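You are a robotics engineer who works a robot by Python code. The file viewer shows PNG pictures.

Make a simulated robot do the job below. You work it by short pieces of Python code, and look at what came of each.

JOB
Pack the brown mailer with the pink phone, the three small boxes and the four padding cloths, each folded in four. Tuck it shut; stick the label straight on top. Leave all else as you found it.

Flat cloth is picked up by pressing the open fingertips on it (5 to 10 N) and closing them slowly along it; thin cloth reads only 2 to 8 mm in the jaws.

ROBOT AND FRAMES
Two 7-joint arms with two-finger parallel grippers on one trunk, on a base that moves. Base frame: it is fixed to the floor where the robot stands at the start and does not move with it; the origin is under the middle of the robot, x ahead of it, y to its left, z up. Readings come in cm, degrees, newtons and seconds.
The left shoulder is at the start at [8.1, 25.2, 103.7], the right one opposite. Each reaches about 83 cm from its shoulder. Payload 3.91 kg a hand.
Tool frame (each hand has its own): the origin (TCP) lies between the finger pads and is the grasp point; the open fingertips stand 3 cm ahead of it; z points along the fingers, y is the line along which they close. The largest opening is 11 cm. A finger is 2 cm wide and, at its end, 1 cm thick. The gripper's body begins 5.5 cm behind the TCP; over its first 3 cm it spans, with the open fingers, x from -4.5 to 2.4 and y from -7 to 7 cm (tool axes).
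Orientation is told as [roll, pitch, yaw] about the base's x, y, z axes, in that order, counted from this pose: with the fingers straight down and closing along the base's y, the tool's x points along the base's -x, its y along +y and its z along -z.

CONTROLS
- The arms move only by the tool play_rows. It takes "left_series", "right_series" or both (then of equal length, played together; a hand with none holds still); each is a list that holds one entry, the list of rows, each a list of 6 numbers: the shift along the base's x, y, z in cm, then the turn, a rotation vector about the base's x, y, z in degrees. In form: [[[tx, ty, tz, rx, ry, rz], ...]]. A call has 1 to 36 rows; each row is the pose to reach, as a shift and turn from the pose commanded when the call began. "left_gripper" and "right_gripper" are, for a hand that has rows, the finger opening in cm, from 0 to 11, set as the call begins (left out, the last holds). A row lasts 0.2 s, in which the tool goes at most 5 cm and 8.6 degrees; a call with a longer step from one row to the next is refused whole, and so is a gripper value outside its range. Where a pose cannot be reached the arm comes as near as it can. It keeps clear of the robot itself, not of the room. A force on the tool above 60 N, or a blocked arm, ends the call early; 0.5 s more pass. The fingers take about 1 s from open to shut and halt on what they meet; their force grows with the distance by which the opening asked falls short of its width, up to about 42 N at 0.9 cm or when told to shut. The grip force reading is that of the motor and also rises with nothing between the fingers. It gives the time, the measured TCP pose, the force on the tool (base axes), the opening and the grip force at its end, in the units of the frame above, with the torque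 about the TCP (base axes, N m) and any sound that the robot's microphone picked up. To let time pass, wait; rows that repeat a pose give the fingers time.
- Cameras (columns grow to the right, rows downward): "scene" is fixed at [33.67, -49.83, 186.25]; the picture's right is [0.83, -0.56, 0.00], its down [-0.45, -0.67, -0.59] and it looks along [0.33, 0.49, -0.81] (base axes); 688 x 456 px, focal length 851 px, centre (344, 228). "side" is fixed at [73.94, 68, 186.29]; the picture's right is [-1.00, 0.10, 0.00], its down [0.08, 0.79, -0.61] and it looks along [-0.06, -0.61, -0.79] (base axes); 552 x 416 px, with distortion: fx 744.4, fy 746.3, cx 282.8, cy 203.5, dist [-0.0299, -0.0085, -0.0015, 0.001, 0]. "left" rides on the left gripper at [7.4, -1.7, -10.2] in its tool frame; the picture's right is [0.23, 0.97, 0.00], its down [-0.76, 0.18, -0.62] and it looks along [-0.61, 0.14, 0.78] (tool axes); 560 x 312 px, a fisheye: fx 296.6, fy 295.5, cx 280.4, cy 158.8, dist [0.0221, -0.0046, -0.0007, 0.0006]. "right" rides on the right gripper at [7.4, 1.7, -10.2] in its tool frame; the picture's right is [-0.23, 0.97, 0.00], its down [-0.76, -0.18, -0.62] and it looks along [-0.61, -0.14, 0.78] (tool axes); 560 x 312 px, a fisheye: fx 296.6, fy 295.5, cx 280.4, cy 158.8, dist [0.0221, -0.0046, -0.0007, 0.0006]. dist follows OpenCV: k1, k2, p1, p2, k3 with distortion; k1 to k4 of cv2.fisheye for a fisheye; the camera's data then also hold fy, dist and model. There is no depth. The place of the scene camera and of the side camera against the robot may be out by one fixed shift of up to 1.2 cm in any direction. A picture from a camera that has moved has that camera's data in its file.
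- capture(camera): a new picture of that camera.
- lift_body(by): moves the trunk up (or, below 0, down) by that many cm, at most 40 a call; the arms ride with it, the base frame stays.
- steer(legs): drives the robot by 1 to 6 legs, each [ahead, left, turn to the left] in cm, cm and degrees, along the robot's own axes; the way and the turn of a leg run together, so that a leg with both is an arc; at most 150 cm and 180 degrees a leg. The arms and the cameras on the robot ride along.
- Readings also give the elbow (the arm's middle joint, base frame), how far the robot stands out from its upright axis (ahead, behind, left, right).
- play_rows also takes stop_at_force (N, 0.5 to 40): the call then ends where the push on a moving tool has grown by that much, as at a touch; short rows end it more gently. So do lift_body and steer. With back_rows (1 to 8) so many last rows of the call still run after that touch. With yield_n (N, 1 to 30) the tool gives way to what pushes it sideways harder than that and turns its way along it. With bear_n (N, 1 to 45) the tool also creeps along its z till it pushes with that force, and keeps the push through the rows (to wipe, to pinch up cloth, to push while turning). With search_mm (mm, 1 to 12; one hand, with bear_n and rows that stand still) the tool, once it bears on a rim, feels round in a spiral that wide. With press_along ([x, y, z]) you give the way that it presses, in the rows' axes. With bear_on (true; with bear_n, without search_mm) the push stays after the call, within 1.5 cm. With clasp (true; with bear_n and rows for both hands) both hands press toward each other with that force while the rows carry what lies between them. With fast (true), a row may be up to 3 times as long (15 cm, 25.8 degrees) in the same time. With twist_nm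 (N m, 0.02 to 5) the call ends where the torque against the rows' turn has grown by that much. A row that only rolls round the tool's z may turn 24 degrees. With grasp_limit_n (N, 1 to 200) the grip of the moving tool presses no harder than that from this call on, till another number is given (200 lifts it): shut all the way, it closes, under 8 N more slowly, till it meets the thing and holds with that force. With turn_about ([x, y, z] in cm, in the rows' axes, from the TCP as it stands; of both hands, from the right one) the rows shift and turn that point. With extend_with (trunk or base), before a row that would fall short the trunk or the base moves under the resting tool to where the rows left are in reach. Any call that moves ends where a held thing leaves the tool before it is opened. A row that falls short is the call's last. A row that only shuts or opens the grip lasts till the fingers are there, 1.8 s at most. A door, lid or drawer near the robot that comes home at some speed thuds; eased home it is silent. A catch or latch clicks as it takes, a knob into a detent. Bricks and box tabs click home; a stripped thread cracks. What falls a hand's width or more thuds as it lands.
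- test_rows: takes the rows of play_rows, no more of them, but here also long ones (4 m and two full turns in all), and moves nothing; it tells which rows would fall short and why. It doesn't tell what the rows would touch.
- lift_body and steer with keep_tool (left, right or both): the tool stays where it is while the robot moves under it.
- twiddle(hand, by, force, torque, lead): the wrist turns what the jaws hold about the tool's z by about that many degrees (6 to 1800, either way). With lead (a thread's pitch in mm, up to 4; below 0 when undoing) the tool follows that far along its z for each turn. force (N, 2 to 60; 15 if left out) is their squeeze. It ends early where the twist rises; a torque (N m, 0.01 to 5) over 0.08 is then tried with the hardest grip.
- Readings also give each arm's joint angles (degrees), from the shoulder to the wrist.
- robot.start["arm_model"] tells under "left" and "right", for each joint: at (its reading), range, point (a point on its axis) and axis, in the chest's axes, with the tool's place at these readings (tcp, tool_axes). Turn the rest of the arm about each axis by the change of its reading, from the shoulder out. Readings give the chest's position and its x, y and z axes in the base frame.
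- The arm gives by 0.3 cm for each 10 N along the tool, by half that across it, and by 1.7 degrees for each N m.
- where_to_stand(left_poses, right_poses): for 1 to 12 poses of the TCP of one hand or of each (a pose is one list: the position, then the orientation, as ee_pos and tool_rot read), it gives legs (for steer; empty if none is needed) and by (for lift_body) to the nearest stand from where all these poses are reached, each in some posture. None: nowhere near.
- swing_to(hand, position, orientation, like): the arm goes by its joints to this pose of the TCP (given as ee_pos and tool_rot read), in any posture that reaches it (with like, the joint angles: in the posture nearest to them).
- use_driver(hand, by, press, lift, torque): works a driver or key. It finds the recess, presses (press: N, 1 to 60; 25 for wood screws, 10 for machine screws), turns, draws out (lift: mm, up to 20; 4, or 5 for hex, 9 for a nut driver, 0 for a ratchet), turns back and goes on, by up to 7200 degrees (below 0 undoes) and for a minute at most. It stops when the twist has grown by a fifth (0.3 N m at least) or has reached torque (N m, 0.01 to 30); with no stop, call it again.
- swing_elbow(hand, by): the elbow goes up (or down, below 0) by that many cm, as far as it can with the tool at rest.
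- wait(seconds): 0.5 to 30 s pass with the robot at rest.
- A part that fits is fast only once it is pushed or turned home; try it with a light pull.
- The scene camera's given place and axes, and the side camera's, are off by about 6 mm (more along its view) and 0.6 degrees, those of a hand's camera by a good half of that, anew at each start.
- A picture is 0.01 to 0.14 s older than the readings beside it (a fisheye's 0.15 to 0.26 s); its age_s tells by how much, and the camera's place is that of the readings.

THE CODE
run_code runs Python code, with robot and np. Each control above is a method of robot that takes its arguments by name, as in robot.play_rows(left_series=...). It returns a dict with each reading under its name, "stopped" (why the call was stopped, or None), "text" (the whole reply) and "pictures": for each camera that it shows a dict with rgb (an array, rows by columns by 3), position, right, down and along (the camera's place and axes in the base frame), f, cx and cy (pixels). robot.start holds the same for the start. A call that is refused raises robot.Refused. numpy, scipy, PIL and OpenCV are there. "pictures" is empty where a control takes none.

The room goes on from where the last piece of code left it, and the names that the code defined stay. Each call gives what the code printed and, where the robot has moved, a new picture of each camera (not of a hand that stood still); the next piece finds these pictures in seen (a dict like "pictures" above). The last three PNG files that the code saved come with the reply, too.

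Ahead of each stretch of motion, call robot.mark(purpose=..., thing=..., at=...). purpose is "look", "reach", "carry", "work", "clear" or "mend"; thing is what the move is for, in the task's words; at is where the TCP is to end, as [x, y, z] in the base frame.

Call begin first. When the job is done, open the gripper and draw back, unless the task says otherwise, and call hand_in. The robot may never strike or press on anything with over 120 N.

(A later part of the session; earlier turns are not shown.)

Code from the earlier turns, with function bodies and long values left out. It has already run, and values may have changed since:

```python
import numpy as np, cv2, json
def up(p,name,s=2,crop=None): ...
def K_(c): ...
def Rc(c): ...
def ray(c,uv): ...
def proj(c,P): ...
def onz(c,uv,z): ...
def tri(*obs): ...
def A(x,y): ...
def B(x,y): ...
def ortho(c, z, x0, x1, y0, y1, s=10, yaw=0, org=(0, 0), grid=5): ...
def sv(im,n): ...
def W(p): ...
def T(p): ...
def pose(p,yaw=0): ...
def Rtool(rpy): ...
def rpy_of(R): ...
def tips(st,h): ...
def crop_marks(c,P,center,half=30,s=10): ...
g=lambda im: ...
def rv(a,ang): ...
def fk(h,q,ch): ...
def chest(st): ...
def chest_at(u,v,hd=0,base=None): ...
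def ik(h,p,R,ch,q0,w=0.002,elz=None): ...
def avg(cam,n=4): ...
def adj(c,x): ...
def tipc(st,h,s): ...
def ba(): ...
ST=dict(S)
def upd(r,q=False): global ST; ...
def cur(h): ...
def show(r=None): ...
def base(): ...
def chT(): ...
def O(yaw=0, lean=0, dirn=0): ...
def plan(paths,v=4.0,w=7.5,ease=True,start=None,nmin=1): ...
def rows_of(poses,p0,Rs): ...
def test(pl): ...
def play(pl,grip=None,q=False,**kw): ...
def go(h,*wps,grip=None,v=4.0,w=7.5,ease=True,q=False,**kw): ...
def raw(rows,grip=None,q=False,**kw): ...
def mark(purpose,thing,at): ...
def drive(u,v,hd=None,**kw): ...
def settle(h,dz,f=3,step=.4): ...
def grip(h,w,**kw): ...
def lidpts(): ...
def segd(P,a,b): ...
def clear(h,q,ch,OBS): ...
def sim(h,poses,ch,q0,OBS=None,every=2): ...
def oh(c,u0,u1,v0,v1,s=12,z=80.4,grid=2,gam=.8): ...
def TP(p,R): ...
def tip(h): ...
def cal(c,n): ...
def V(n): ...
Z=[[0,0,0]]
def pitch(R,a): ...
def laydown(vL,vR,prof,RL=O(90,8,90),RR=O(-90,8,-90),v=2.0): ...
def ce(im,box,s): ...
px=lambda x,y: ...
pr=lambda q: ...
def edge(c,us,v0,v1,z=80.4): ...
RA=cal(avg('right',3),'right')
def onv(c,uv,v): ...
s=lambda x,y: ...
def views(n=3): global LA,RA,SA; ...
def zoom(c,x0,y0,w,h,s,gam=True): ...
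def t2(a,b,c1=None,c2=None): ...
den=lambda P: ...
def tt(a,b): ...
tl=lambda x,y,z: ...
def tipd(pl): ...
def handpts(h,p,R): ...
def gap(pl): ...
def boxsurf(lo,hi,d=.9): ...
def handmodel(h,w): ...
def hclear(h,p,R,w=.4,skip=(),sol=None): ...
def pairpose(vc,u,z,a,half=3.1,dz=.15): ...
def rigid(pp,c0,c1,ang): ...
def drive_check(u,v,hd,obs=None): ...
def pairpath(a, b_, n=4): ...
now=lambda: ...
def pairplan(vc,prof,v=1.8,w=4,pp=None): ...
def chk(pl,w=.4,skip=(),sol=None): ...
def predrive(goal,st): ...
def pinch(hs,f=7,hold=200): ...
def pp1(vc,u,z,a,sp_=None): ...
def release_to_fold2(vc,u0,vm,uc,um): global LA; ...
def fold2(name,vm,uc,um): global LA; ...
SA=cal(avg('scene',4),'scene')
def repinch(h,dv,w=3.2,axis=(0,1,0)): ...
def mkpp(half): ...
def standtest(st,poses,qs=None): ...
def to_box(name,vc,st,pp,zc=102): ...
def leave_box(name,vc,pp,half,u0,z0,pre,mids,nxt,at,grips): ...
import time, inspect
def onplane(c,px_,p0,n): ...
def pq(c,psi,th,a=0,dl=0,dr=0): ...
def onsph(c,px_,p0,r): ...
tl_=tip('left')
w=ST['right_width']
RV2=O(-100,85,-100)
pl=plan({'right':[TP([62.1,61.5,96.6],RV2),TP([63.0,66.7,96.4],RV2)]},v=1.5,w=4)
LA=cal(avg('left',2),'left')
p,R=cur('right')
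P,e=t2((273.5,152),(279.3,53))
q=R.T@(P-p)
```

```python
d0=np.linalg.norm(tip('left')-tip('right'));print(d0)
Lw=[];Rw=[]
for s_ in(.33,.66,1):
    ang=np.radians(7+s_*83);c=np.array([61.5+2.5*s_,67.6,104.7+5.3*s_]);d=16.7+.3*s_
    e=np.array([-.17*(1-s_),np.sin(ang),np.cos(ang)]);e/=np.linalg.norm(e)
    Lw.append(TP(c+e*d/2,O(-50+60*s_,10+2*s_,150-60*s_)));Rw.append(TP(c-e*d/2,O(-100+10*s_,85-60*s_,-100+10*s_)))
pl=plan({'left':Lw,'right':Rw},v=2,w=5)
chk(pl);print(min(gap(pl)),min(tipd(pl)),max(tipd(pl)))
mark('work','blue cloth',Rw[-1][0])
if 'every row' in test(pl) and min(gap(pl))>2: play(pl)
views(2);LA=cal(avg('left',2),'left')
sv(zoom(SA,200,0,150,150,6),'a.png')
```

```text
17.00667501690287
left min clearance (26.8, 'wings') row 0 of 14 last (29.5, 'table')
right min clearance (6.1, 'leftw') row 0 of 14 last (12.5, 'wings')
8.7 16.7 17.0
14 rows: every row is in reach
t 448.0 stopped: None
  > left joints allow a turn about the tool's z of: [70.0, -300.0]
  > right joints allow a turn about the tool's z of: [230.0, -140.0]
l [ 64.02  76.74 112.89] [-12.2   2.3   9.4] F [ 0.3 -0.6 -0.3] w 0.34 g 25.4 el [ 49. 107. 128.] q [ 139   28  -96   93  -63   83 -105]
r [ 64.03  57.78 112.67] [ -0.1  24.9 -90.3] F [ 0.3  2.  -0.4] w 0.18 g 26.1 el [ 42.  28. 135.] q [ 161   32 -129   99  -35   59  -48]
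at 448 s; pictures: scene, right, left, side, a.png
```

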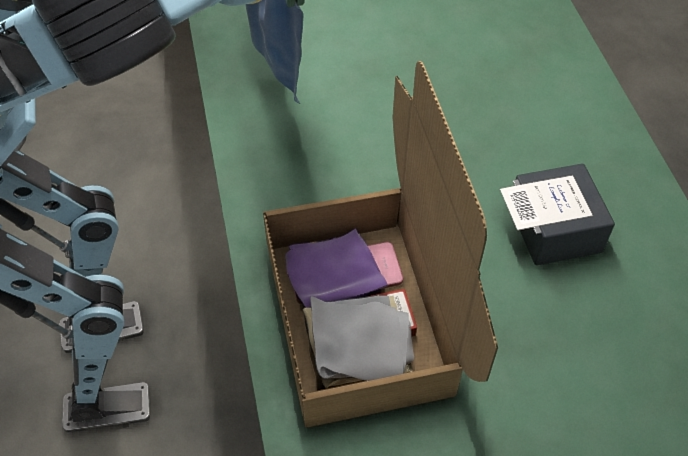

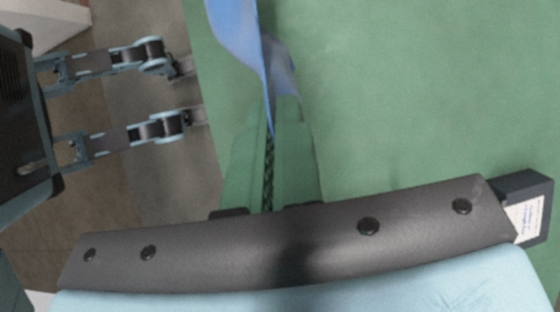

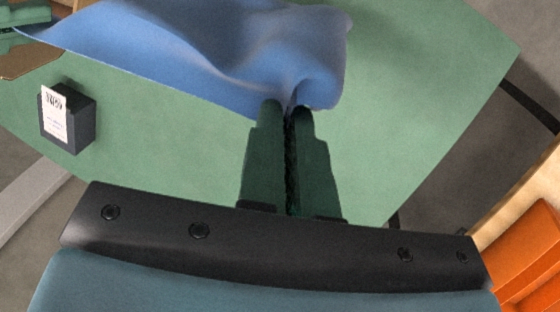

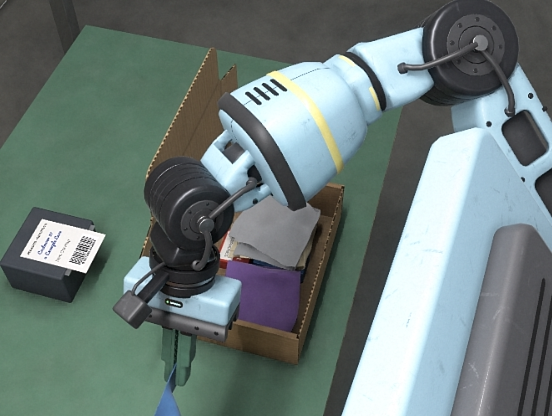

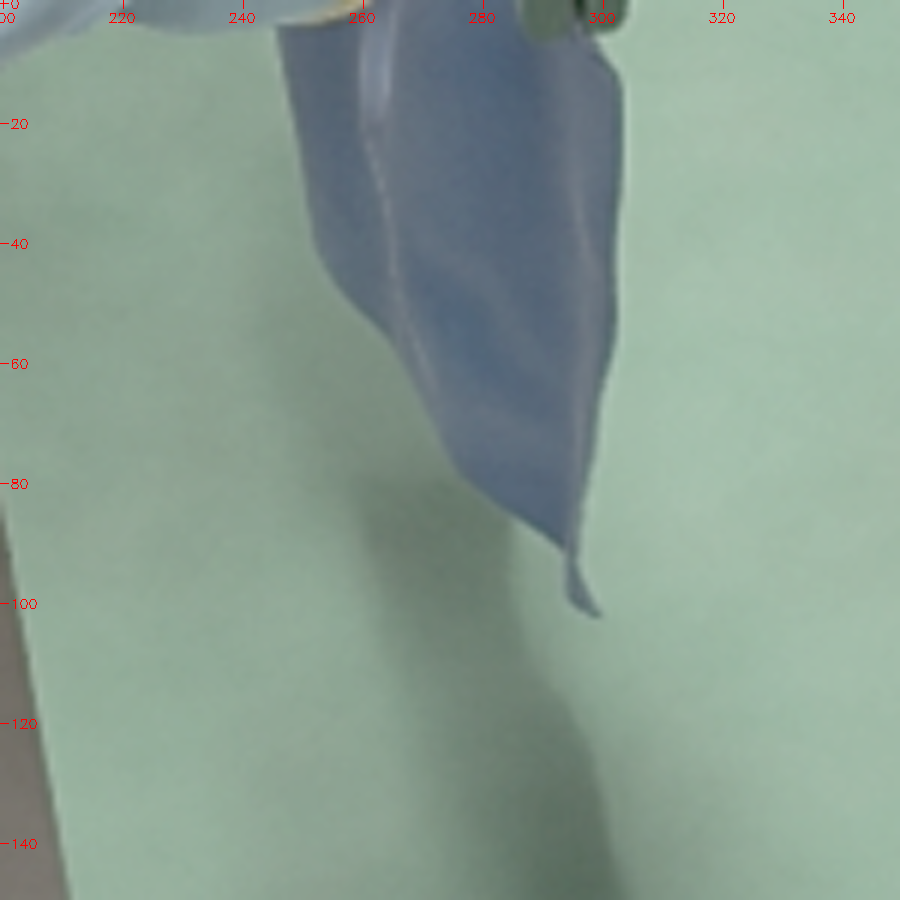

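```python
views(5);LA=cal(avg('left',5),'left')
sv(zoom(LA,170,0,210,150,6),'a.png');sv(np.hstack([zoom(RA,180,0,150,150,5),zoom(SA,220,0,110,125,6)]),'b.png')
print(tip('left'),tip('right'))
for z in(84,86,88,90):print(z,[T(onz(SA,p,z)).round(1) for p in((299.5,102),(294,91),(276,78),(265,56),(252,40))],T(onz(LA,(352,20),z)).round(1))
```

```text
[ 64.01  76.09 109.96] [ 64.03  59.05 109.95]
84 [array([65.3, 65.3, 84. ]), array([64.8, 68. , 84. ]), array([62.4, 71.7, 84. ]), array([61.5, 77.5, 84. ]), array([60. , 82.1, 84. ])] [60.  78.3 84. ]
86 [array([65. , 63.3, 86. ]), array([64.6, 66. , 86. ]), array([62.2, 69.7, 86. ]), array([61.3, 75.4, 86. ]), array([59.8, 79.8, 86. ])] [59.9 78.2 86. ]
88 [array([64.7, 61.4, 88. ]), array([64.3, 64. , 88. ]), array([61.9, 67.6, 88. ]), array([61.1, 73.2, 88. ]), array([59.6, 77.6, 88. ])] [59.7 78.1 88. ]
90 [array([64.4, 59.4, 90. ]), array([64., 62., 90.]), array([61.7, 65.5, 90. ]), array([60.8, 71. , 90. ]), array([59.4, 75.3, 90. ])] [59.6 78.  90. ]
at 450 s; pictures: a.png, b.png
```

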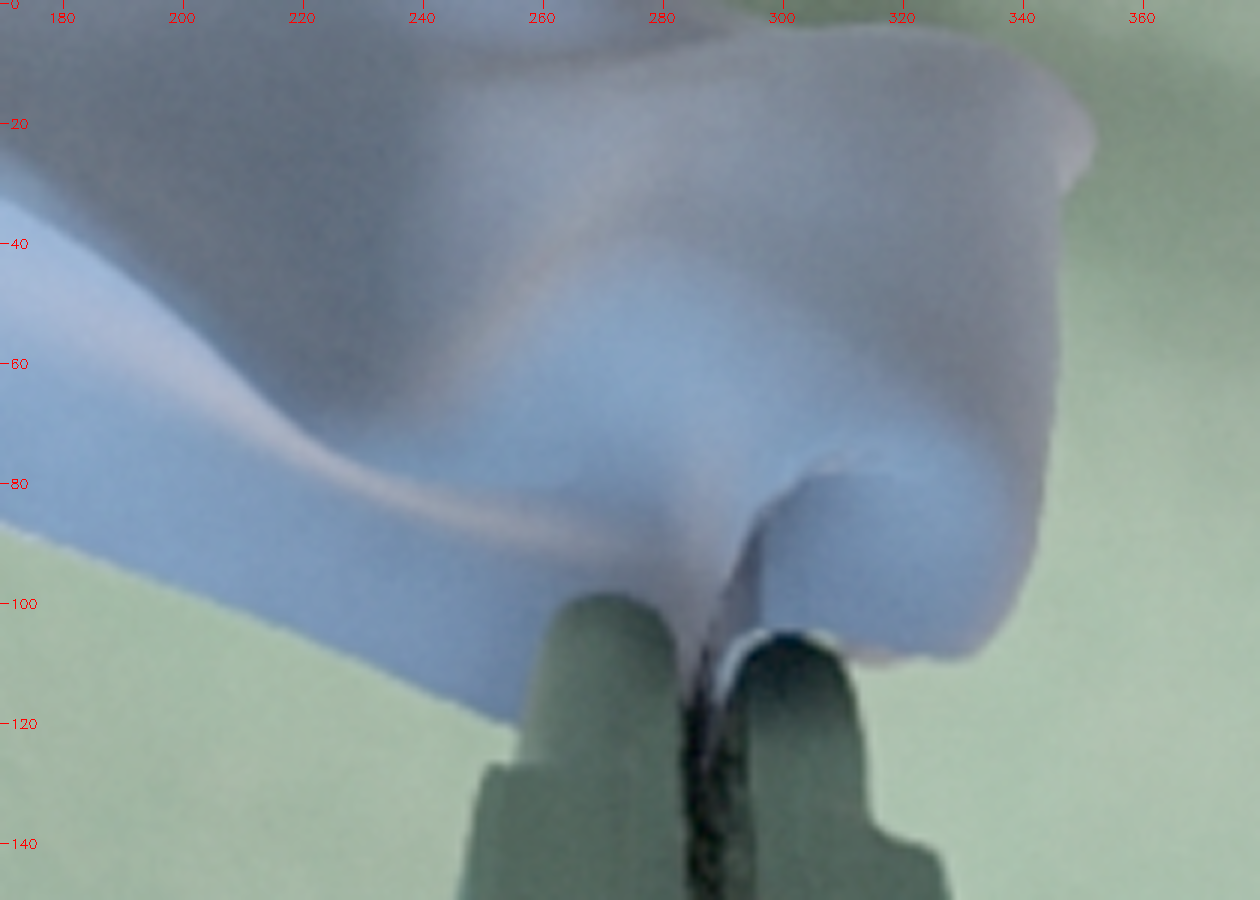

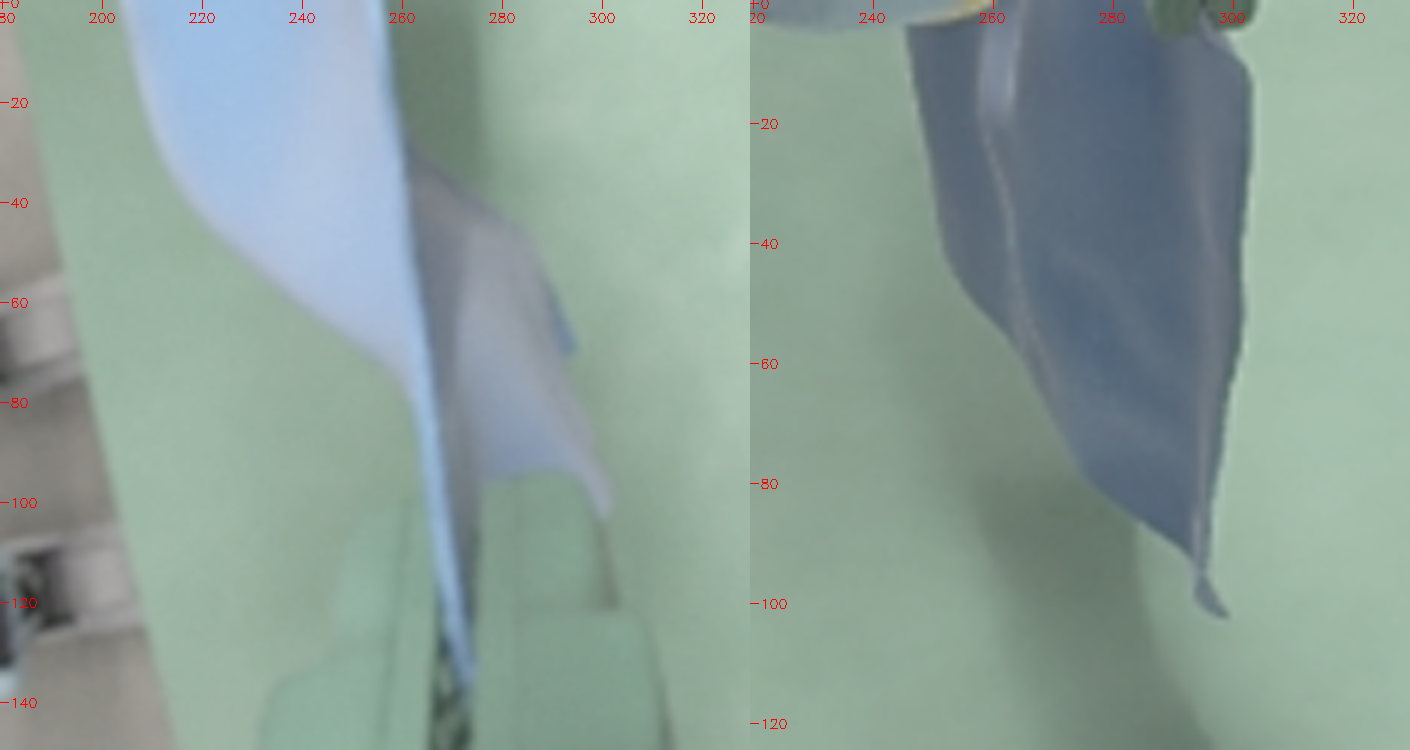

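```python
pl=plan({'left':[TP([64,75.6,110],O(95,12,90))]},v=2,w=7)
print(min(gap({'left':pl['left'],'right':[cur('right')]*len(pl['left'])})))
if 'every row' in test(pl): play(pl)
views(4);LA=cal(avg('left',4),'left')
sv(zoom(LA,170,0,210,150,6),'a.png');sv(np.hstack([zoom(RA,180,0,150,150,5),zoom(SA,220,0,110,125,6)]),'b.png')
```

```text
5.2
14 rows: every row is in reach
t 452.7 stopped: None
  > left joints allow a turn about the tool's z of: [150.0, -210.0]
l [ 63.94  76.2  112.98] [ 1.4 12.2 95.2] F [ 0.5 -0.5 -0.2] w 0.34 g 25.4 el [ 47. 106. 132.] q [ 148   25 -108   93  -54   76  -24]
r [ 63.99  57.8  112.7 ] [ -0.1  25.  -90.3] F [ 0.2  2.1 -0.5] w 0.18 g 25.8 el [ 42.  28. 135.] q [ 161   32 -129   99  -35   58  -48]
at 453 s; pictures: scene, left, side, a.png, b.png
```

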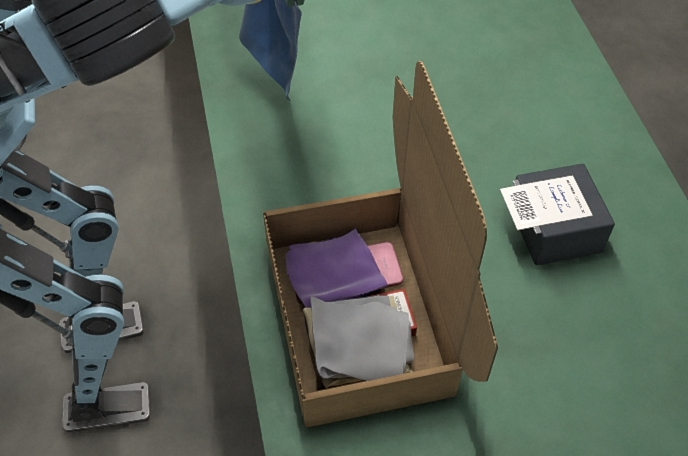

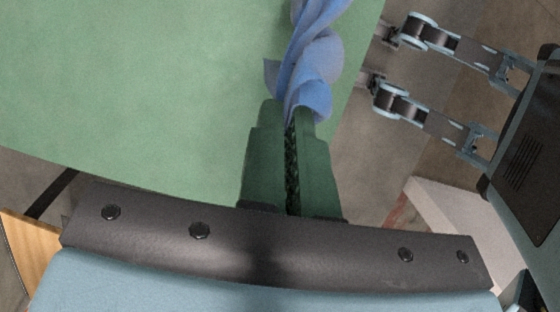

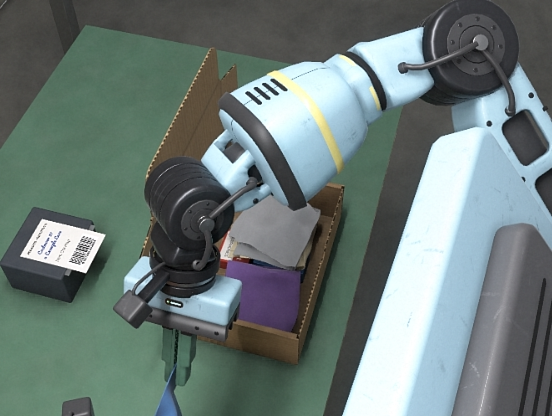

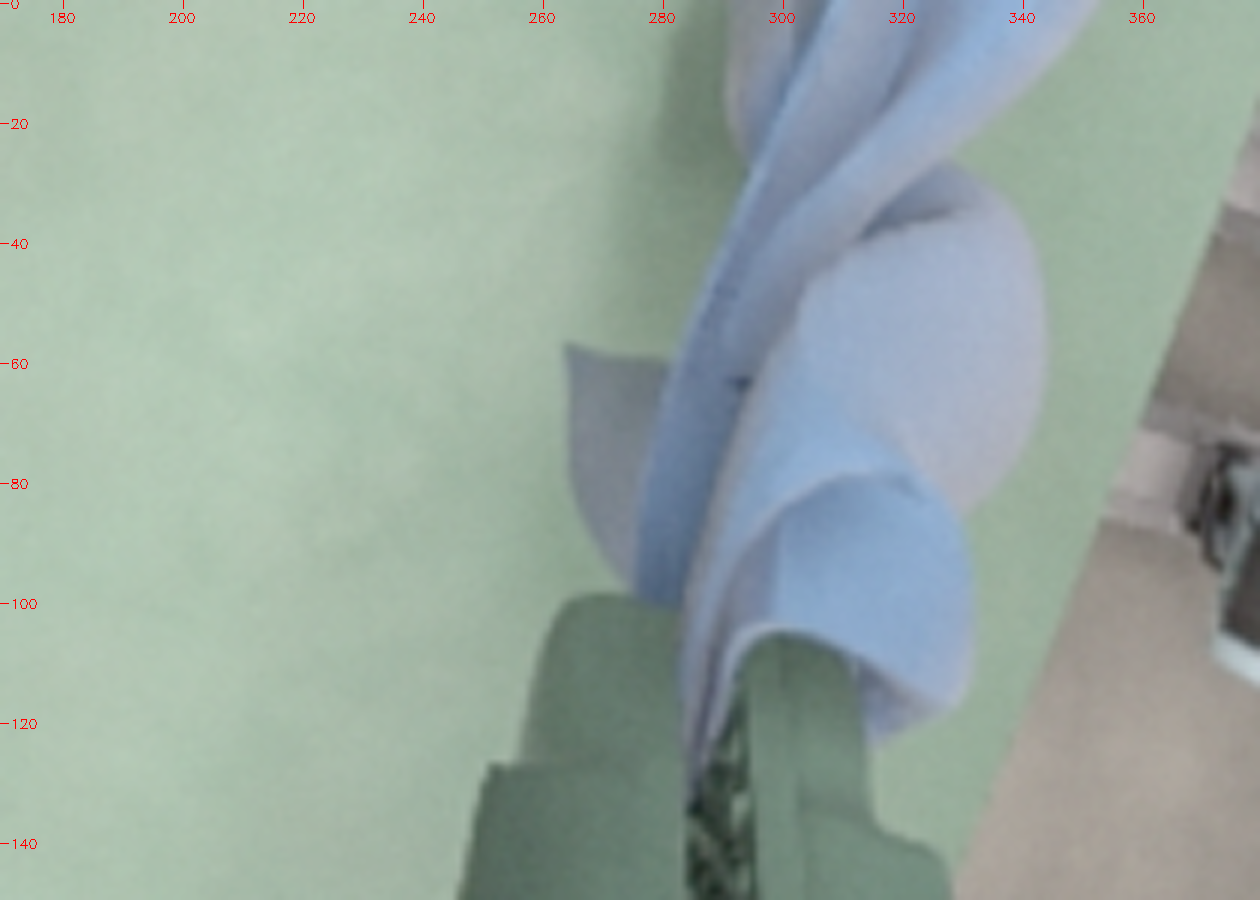

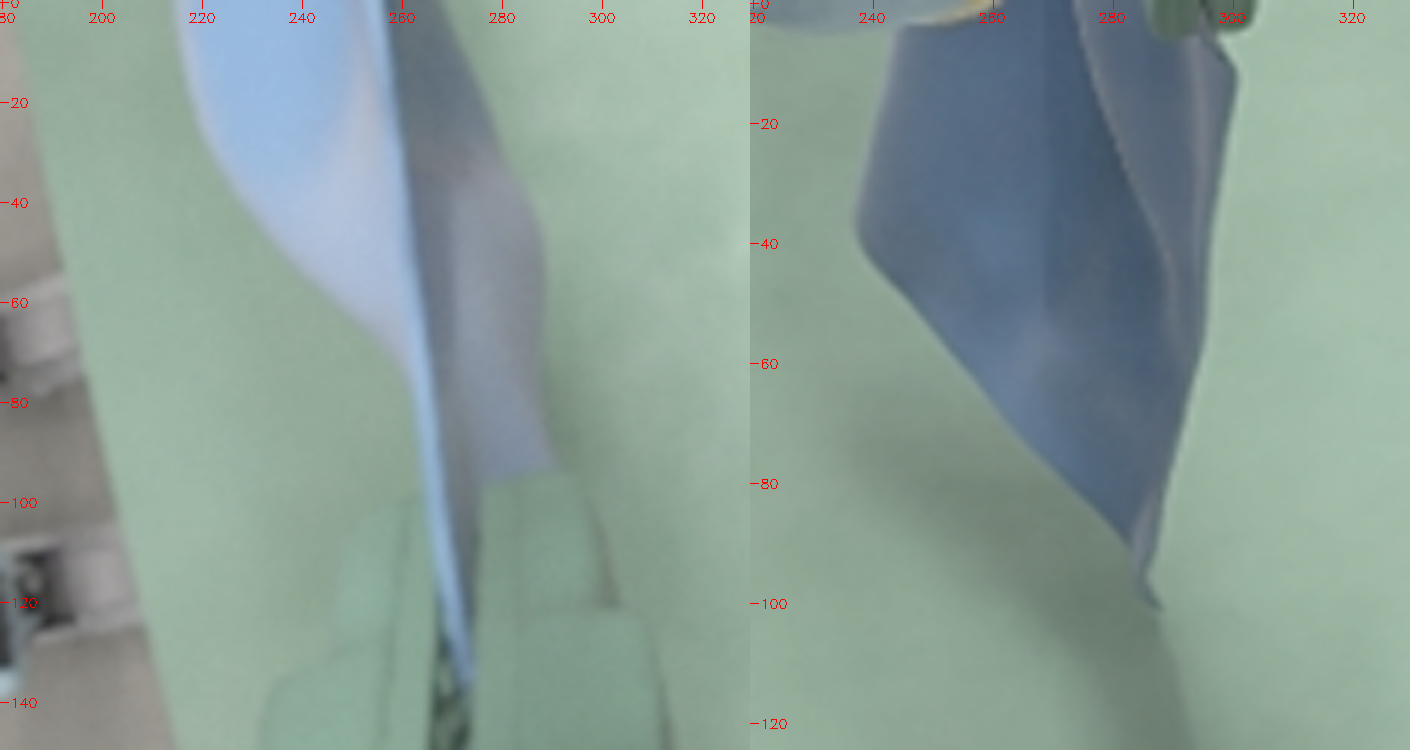

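```python
LV=O(92,85,92)
Lw=[];Rw=[]
for s_ in(.33,.66,1):
    ang=np.radians(90+s_*75);c=np.array([64-2.5*s_,67.3+.5*s_,110-2.5*s_]);d=16.3-.8*s_
    e=np.array([0,np.sin(ang),np.cos(ang)])
    Lw.append(TP(c+e*d/2,O(95-3*s_,12+73*s_,90+2*s_)));Rw.append(TP(c-e*d/2,O(-90,25-20*s_,-90)))
pl=plan({'left':Lw,'right':Rw},v=2,w=5.5)
chk(pl);print(min(gap(pl)),min(tipd(pl)),max(tipd(pl)),Lw[-1][0],Rw[-1][0])
mark('mend','blue cloth',Lw[-1][0])
if 'every row' in test(pl) and min(gap(pl))>2:
    play(pl,q=True)
    grip('left',3.6)
    t_=tip('left');go('left',TP(t_+[0,5,-1],LV),TP(t_+[0,9,-3],LV),v=1.5)
views(3);LA=cal(avg('left',3),'left')
sv(zoom(SA,200,0,130,120,7),'a.png');sv(np.hstack([zoom(LA,170,0,220,200,4),zoom(RA,170,0,200,200,4)]),'b.png')
```

```text
left min clearance (16.0, 'table') row 14 of 15 last (16.0, 'table')
right min clearance (12.8, 'wings') row 0 of 15 last (23.6, 'wings')
5.9 15.5 16.4 [ 61.4   72.79 100.28] [ 61.5   65.53 117.97]
15 rows: every row is in reach
grip 3.56 0.2
t 459.3 stopped: None
  > left joints allow a turn about the tool's z of: [110.0, -320.0]
l [61.44 81.85 97.29] [ 4.8 84.6 96.8] F [ 1.4  1.4 -1.1] w 3.56 g 0.0 el [ 38. 121. 103.] q [ 75  56 -66 105 -26  42 -91]
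r [ 61.47  65.52 117.99] [  0.    5.2 -90. ] F [ 0.1 -0.2  0.2] w 0.18 g 25.9 el [ 46.  37. 136.] q [ 155   17 -108   88  -49   84  -26]
at 460 s; pictures: scene, right, left, side, a.png, b.png
```

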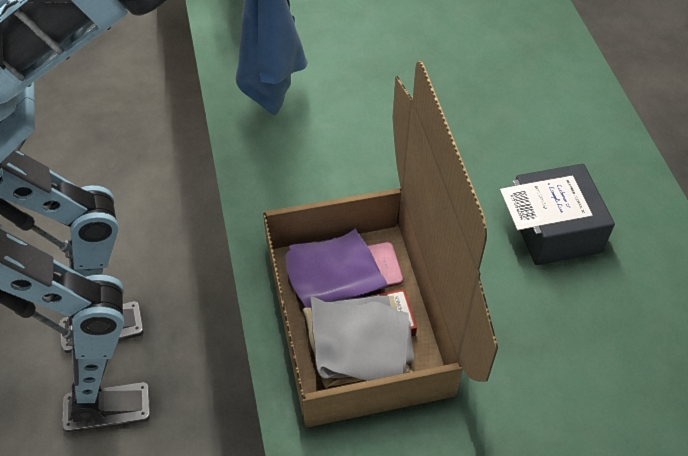

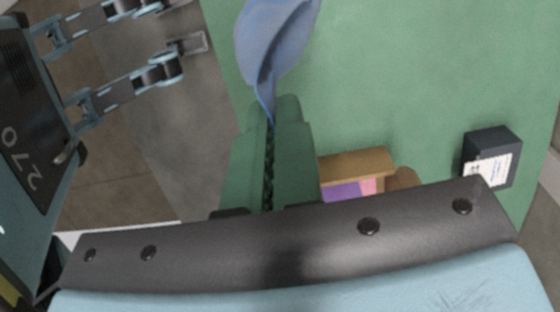

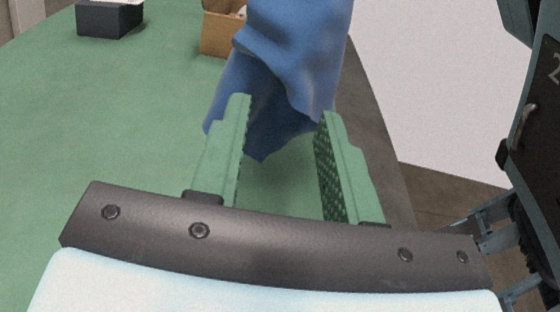

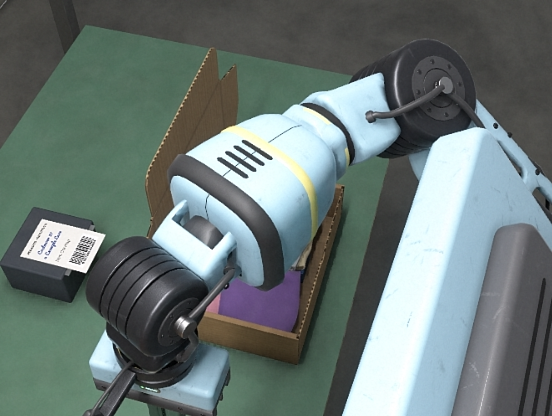

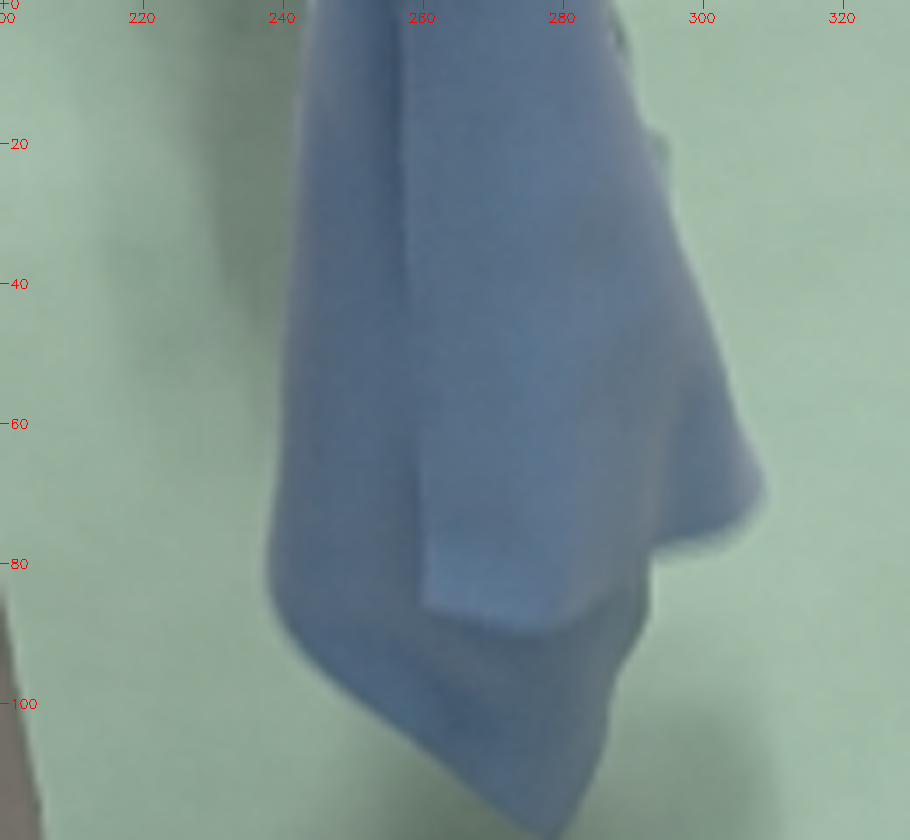

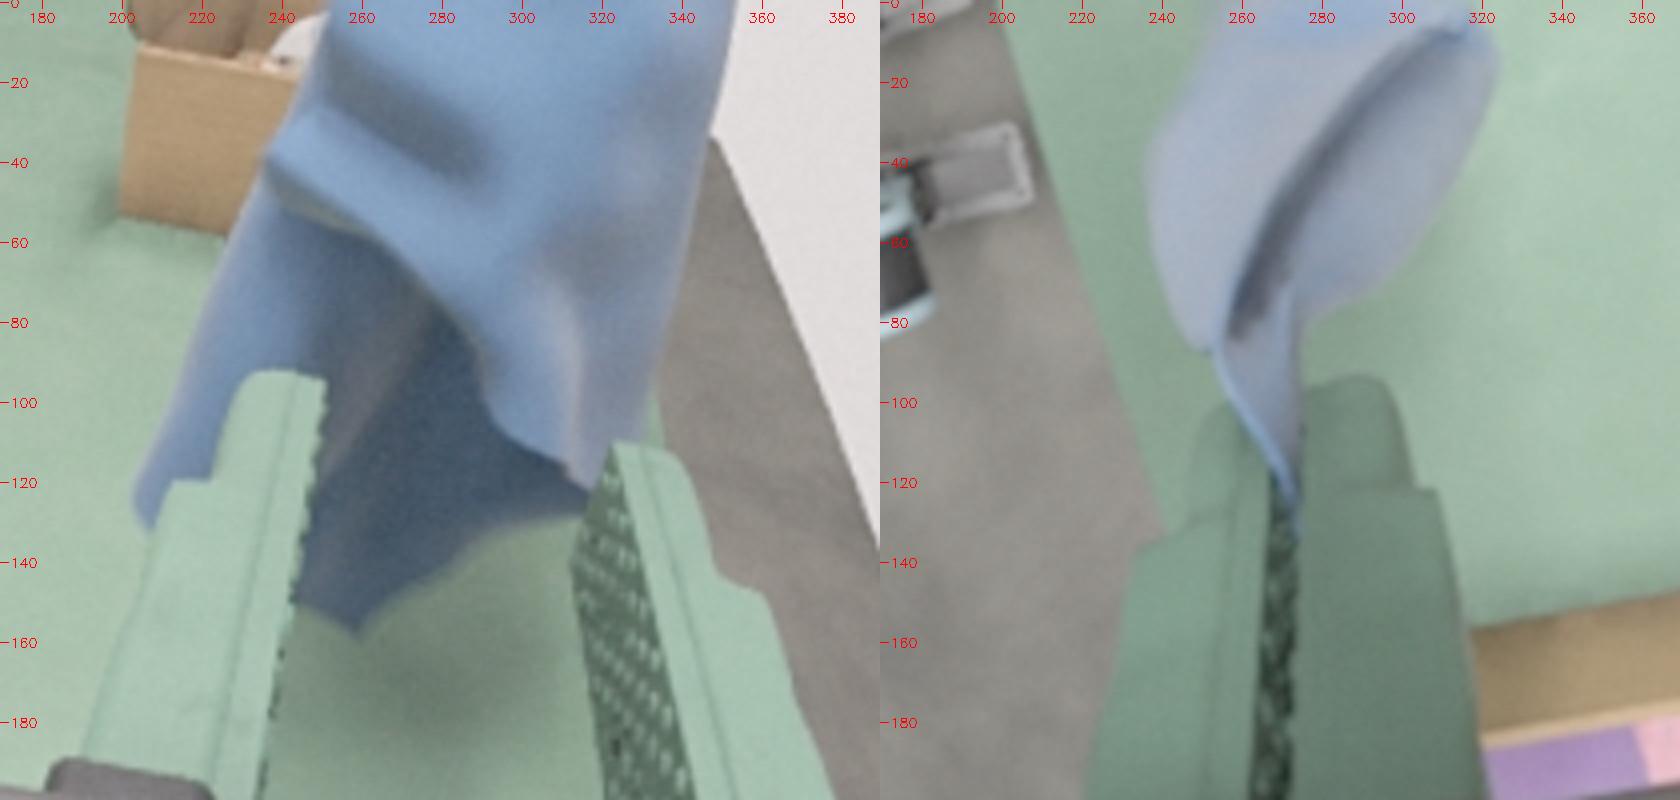

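```python
time.sleep(3.5)
views(6);LA=cal(avg('left',8),'left')
im=zoom(LA,190,0,170,170,6,gam=False).astype(float);im=np.clip((im-25)*1.7,0,255).astype(np.uint8)
sv(im,'a.png');sv(np.hstack([zoom(SA,220,0,110,125,6),zoom(RA,200,0,150,150,5)]),'b.png')
```

```text
at 464 s; pictures: a.png, b.png
```

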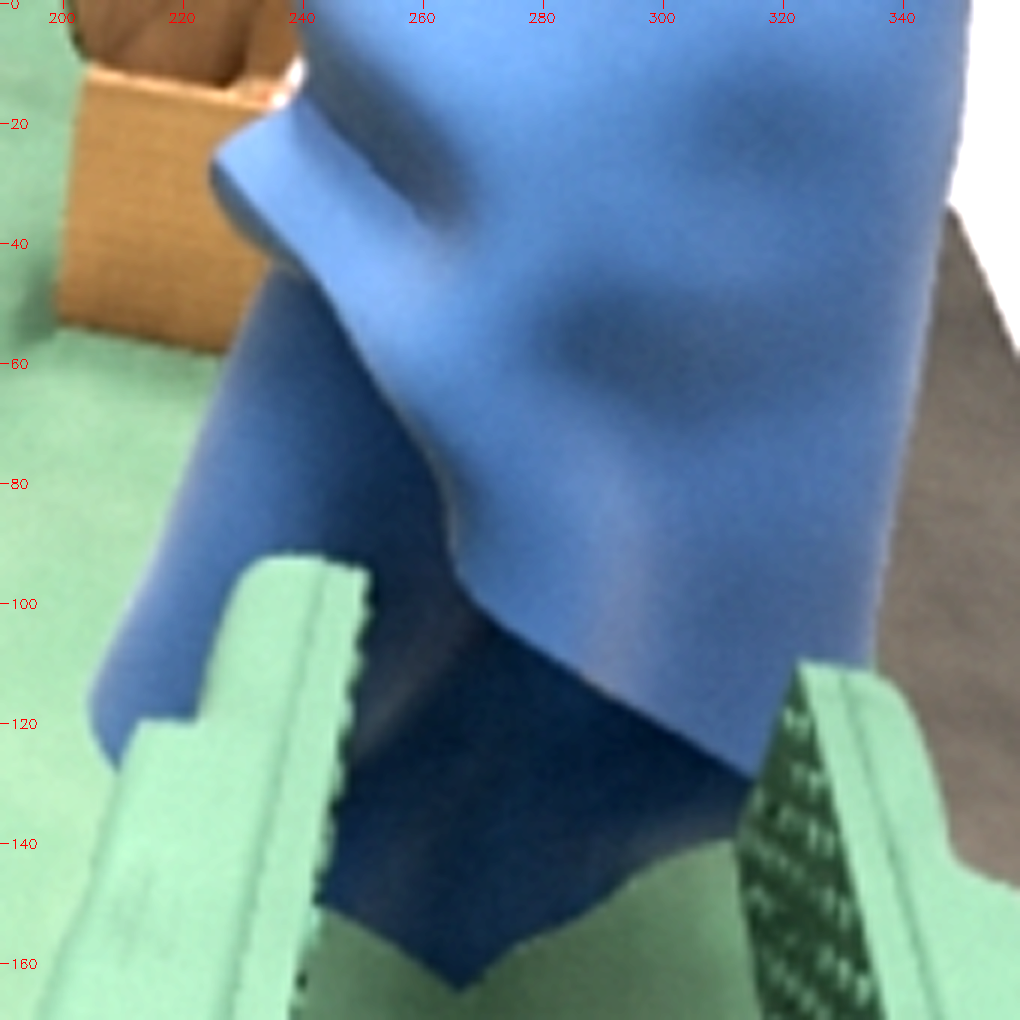

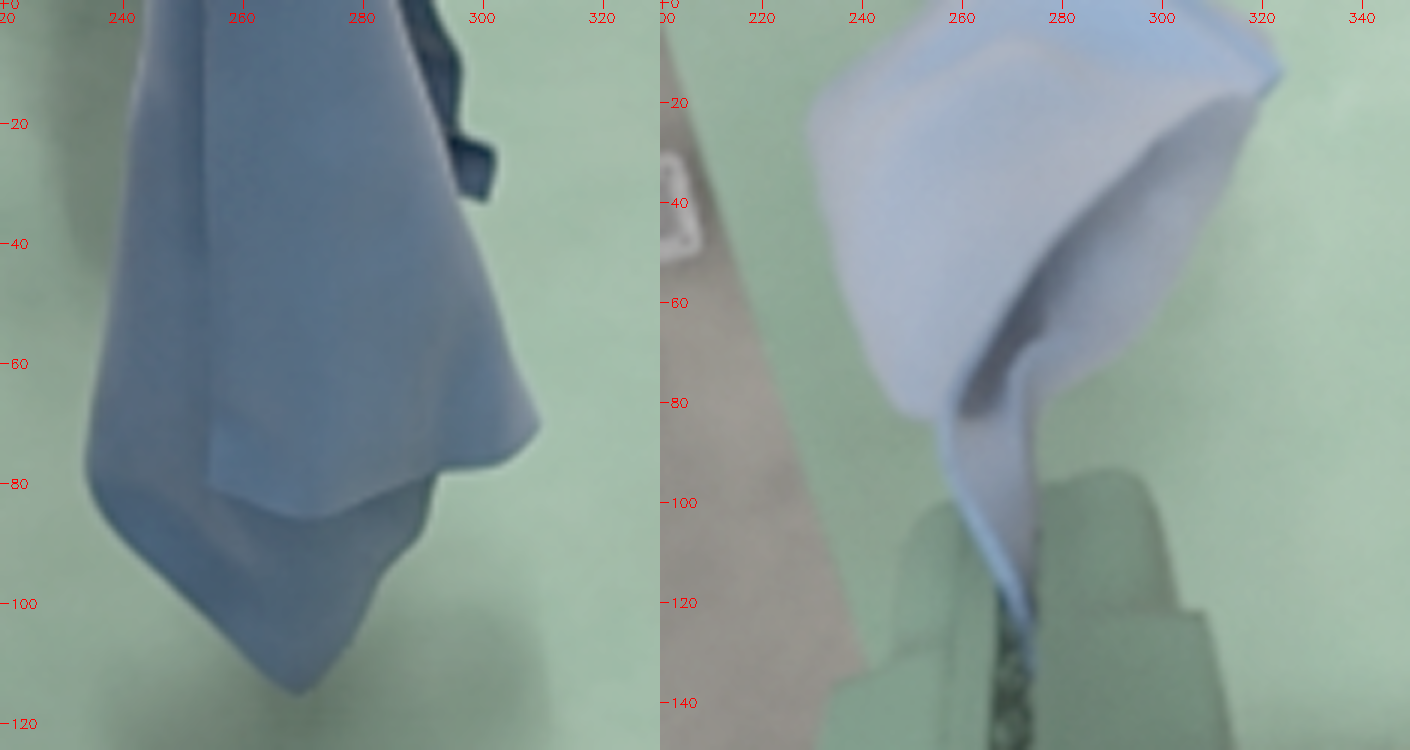

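```python
P,e=t2((225,27),(302,25),LA,SA);print(P,e,np.linalg.norm(P-tip('right')))
pl=plan({'right':[TP([65,65.8,115],O(-12,5,-90))]},v=1.2,w=5)
if 'every row' in test(pl): play(pl)
upd(robot.wait(seconds=3),q=True)
views(4);LA=cal(avg('left',6),'left')
im=zoom(LA,190,0,170,170,6,gam=False).astype(float);im=np.clip((im-25)*1.7,0,255).astype(np.uint8)
sv(im,'a.png');sv(np.hstack([zoom(SA,230,0,120,125,6),zoom(RA,200,0,150,150,5)]),'b.png')
```

```text
[66.9 68.6 97.3] 0.04 18.72919743355462
18 rows: every row is in reach
t 467.5 stopped: None
  > right joints allow a turn about the tool's z of: [300.0, -70.0]
l [61.43 81.77 97.31] [ 5.  84.6 97. ] F [ 1.5  1.4 -1. ] w 3.56 g 0.0 el [ 38. 121. 103.] q [ 75  55 -66 105 -26  42 -91]
r [ 65.06  65.61 118.04] [  4.7   0.8 -12. ] F [0.  0.  0.4] w 0.18 g 25.7 el [ 49.  38. 131.] q [ 144   16  -96   79  -61   93 -104]
at 470 s; pictures: scene, right, side, a.png, b.png
```

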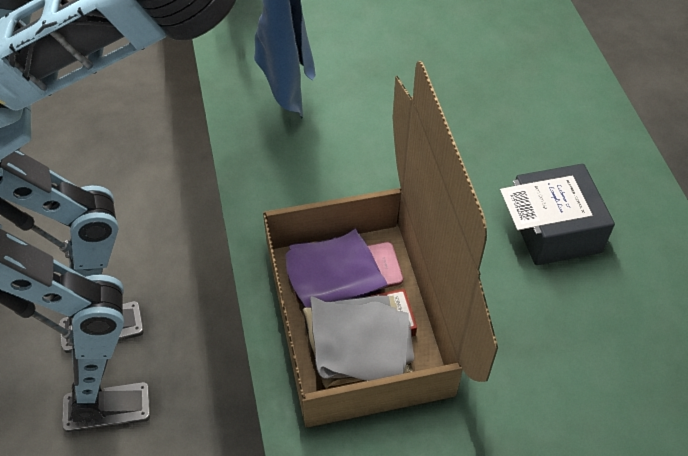

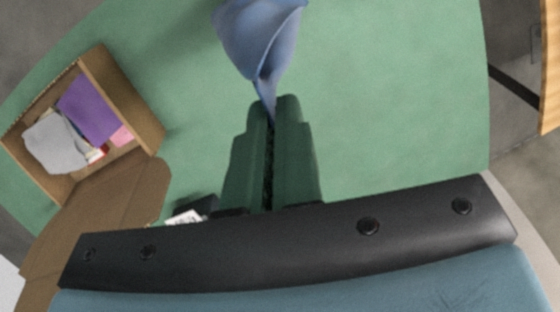

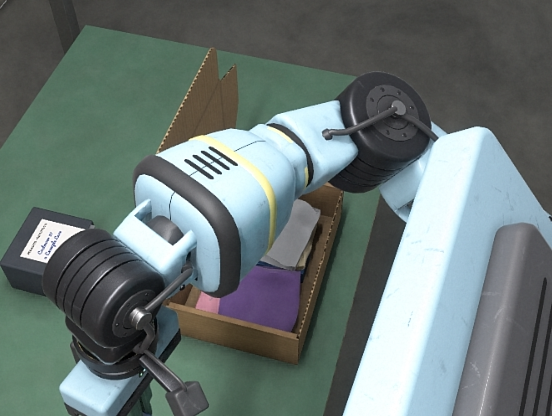

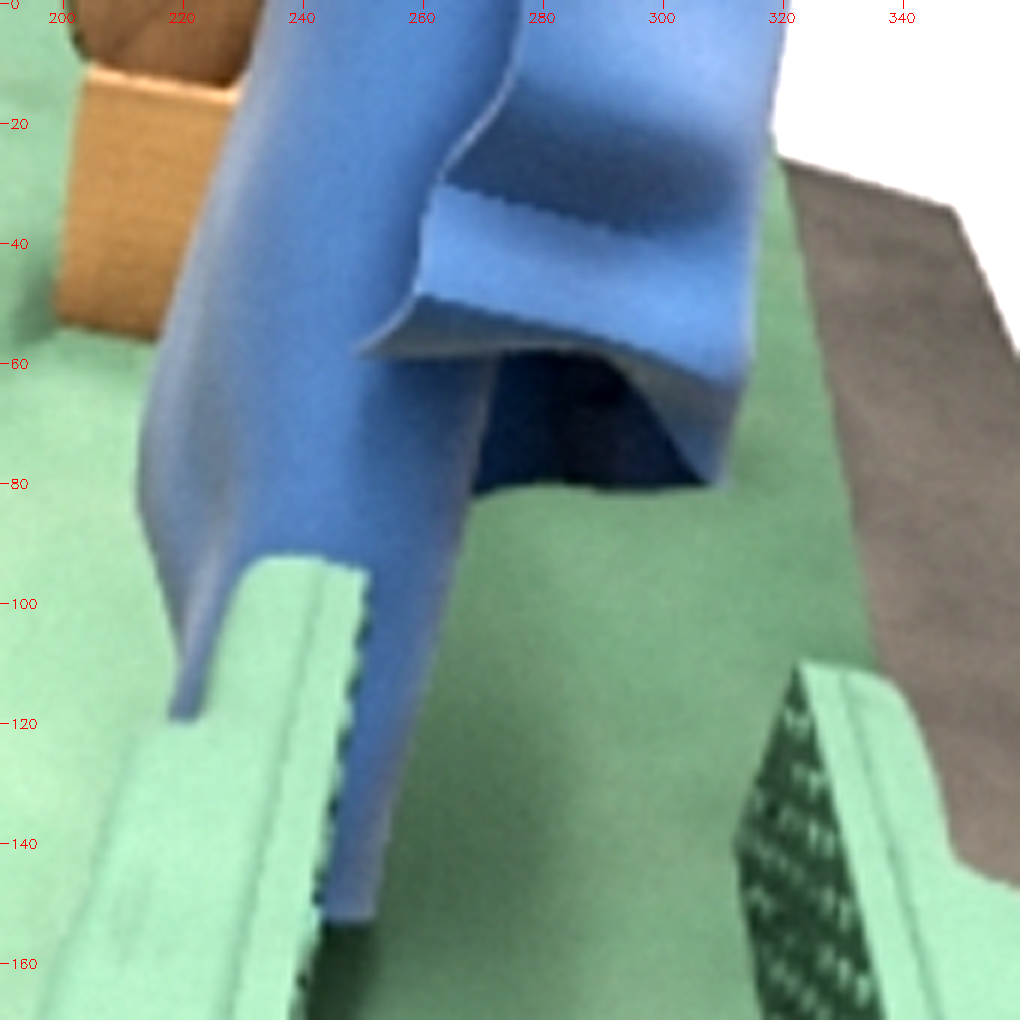

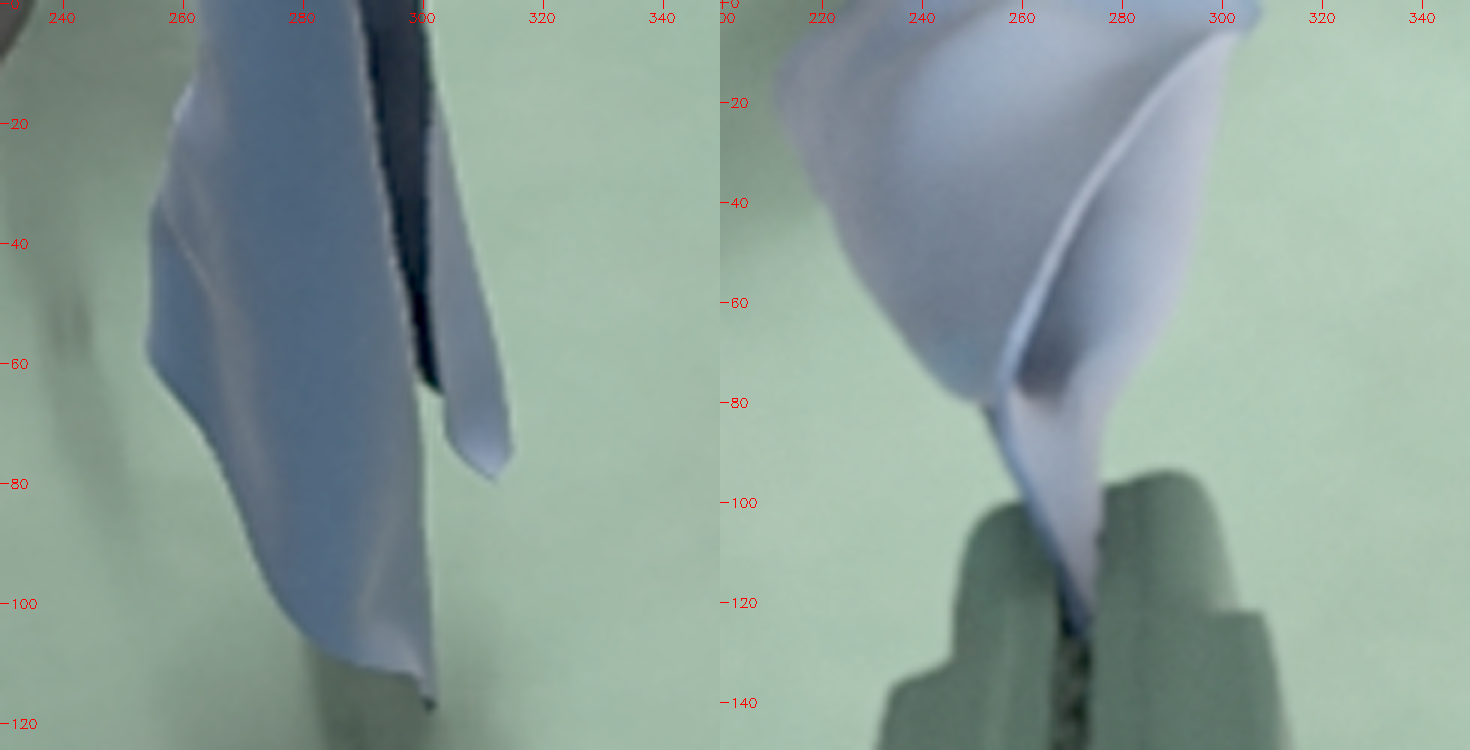

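```python
t1=np.array([61.47,65.79,115.0]);t2_=tip('right');print(t2_)
Rz=rv([0,0,1],np.radians(78))
def rayT(c,px_):
    d=ray(c,px_);d=d[1] if isinstance(d,tuple) else d;return T(c['position']),T(d)/np.linalg.norm(d)
def tri2(r1,r2):
    A_=sum(np.eye(3)-np.outer(d,d) for o,d in(r1,r2));b_=sum((np.eye(3)-np.outer(d,d))@o for o,d in(r1,r2));P=np.linalg.solve(A_,b_)
    return P,round(float(np.linalg.norm(np.cross(P-r1[0],r1[1]))),2)
def old(px_):
    o,d=rayT(LA,px_);return t2_+Rz@(o-t1),Rz@d
for n,a,b_ in(('k1',(239,15),(263,30)),('k2',(225,26),(259,48)),('k2b',(266,97),(308,80)),('k2c',(258,72),(313,64)),('k1b',(264,38),(300,39))):
    P,e=tri2(old(a),rayT(LA,b_));print(n,P,e,round(np.linalg.norm(P-t2_),1),proj(RA,W(P)).round(),proj(SA,W(P)).round())
o,d=rayT(LA,(249,58))
for v_ in(68,69,70,71,72): P=o+d*(v_-o[1])/d[1];print(P,proj(RA,W(P)).round())
print(proj(LA,W([63.4,71.7,97.3])))
```

```text
[ 65.05  65.84 115.04]
k1 [63.82 70.81 98.45] 0.03 17.4 [305.   6.] [280.  13.]
k2 [63.77 71.76 97.39] 0.05 18.7 [312.   1.] [279.  15.]
k2b [59.19 68.1  93.93] 0.13 22.0 [258. -25.] [256.  51.]
k2c [59.35 69.06 95.91] 0.16 20.2 [268. -27.] [255.  37.]
k1b [60.97 68.93 97.81] 0.01 18.0 [275. -12.] [264.  27.]
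[64.62 68.   94.78] [279.  19.]
[64.54 69.   95.24] [288.  15.]
[64.46 70.   95.7 ] [296.  11.]
[64.39 71.   96.16] [305.   7.]
[64.31 72.   96.62] [314.   4.]
[264.09  50.64]
at 470 s; pictures: none, as the robot has not moved
```

```python
LV=O(90,85,90)
pl=plan({'right':[TP([66,65.8,115],O(40,5,-90))],'left':[TP([61,75,97],LV)]},v=1.2,w=4)
mark('reach','blue cloth',TP([61,66.5,97.3],LV)[0])
if 'every row' in test(pl): play(pl,{'left':3.3},q=True)
time.sleep(3)
LA0=LA;views(4);LA=cal(avg('left',6),'left')
im=zoom(LA,190,0,170,170,6,gam=False).astype(float);im=np.clip((im-25)*1.7,0,255).astype(np.uint8)
sv(im,'a.png');sv(np.hstack([zoom(SA,230,0,120,125,6),zoom(RA,200,0,150,150,5)]),'b.png')
```

```text
15 rows: every row is in reach
at 474 s; pictures: scene, right, left, side, a.png, b.png
```

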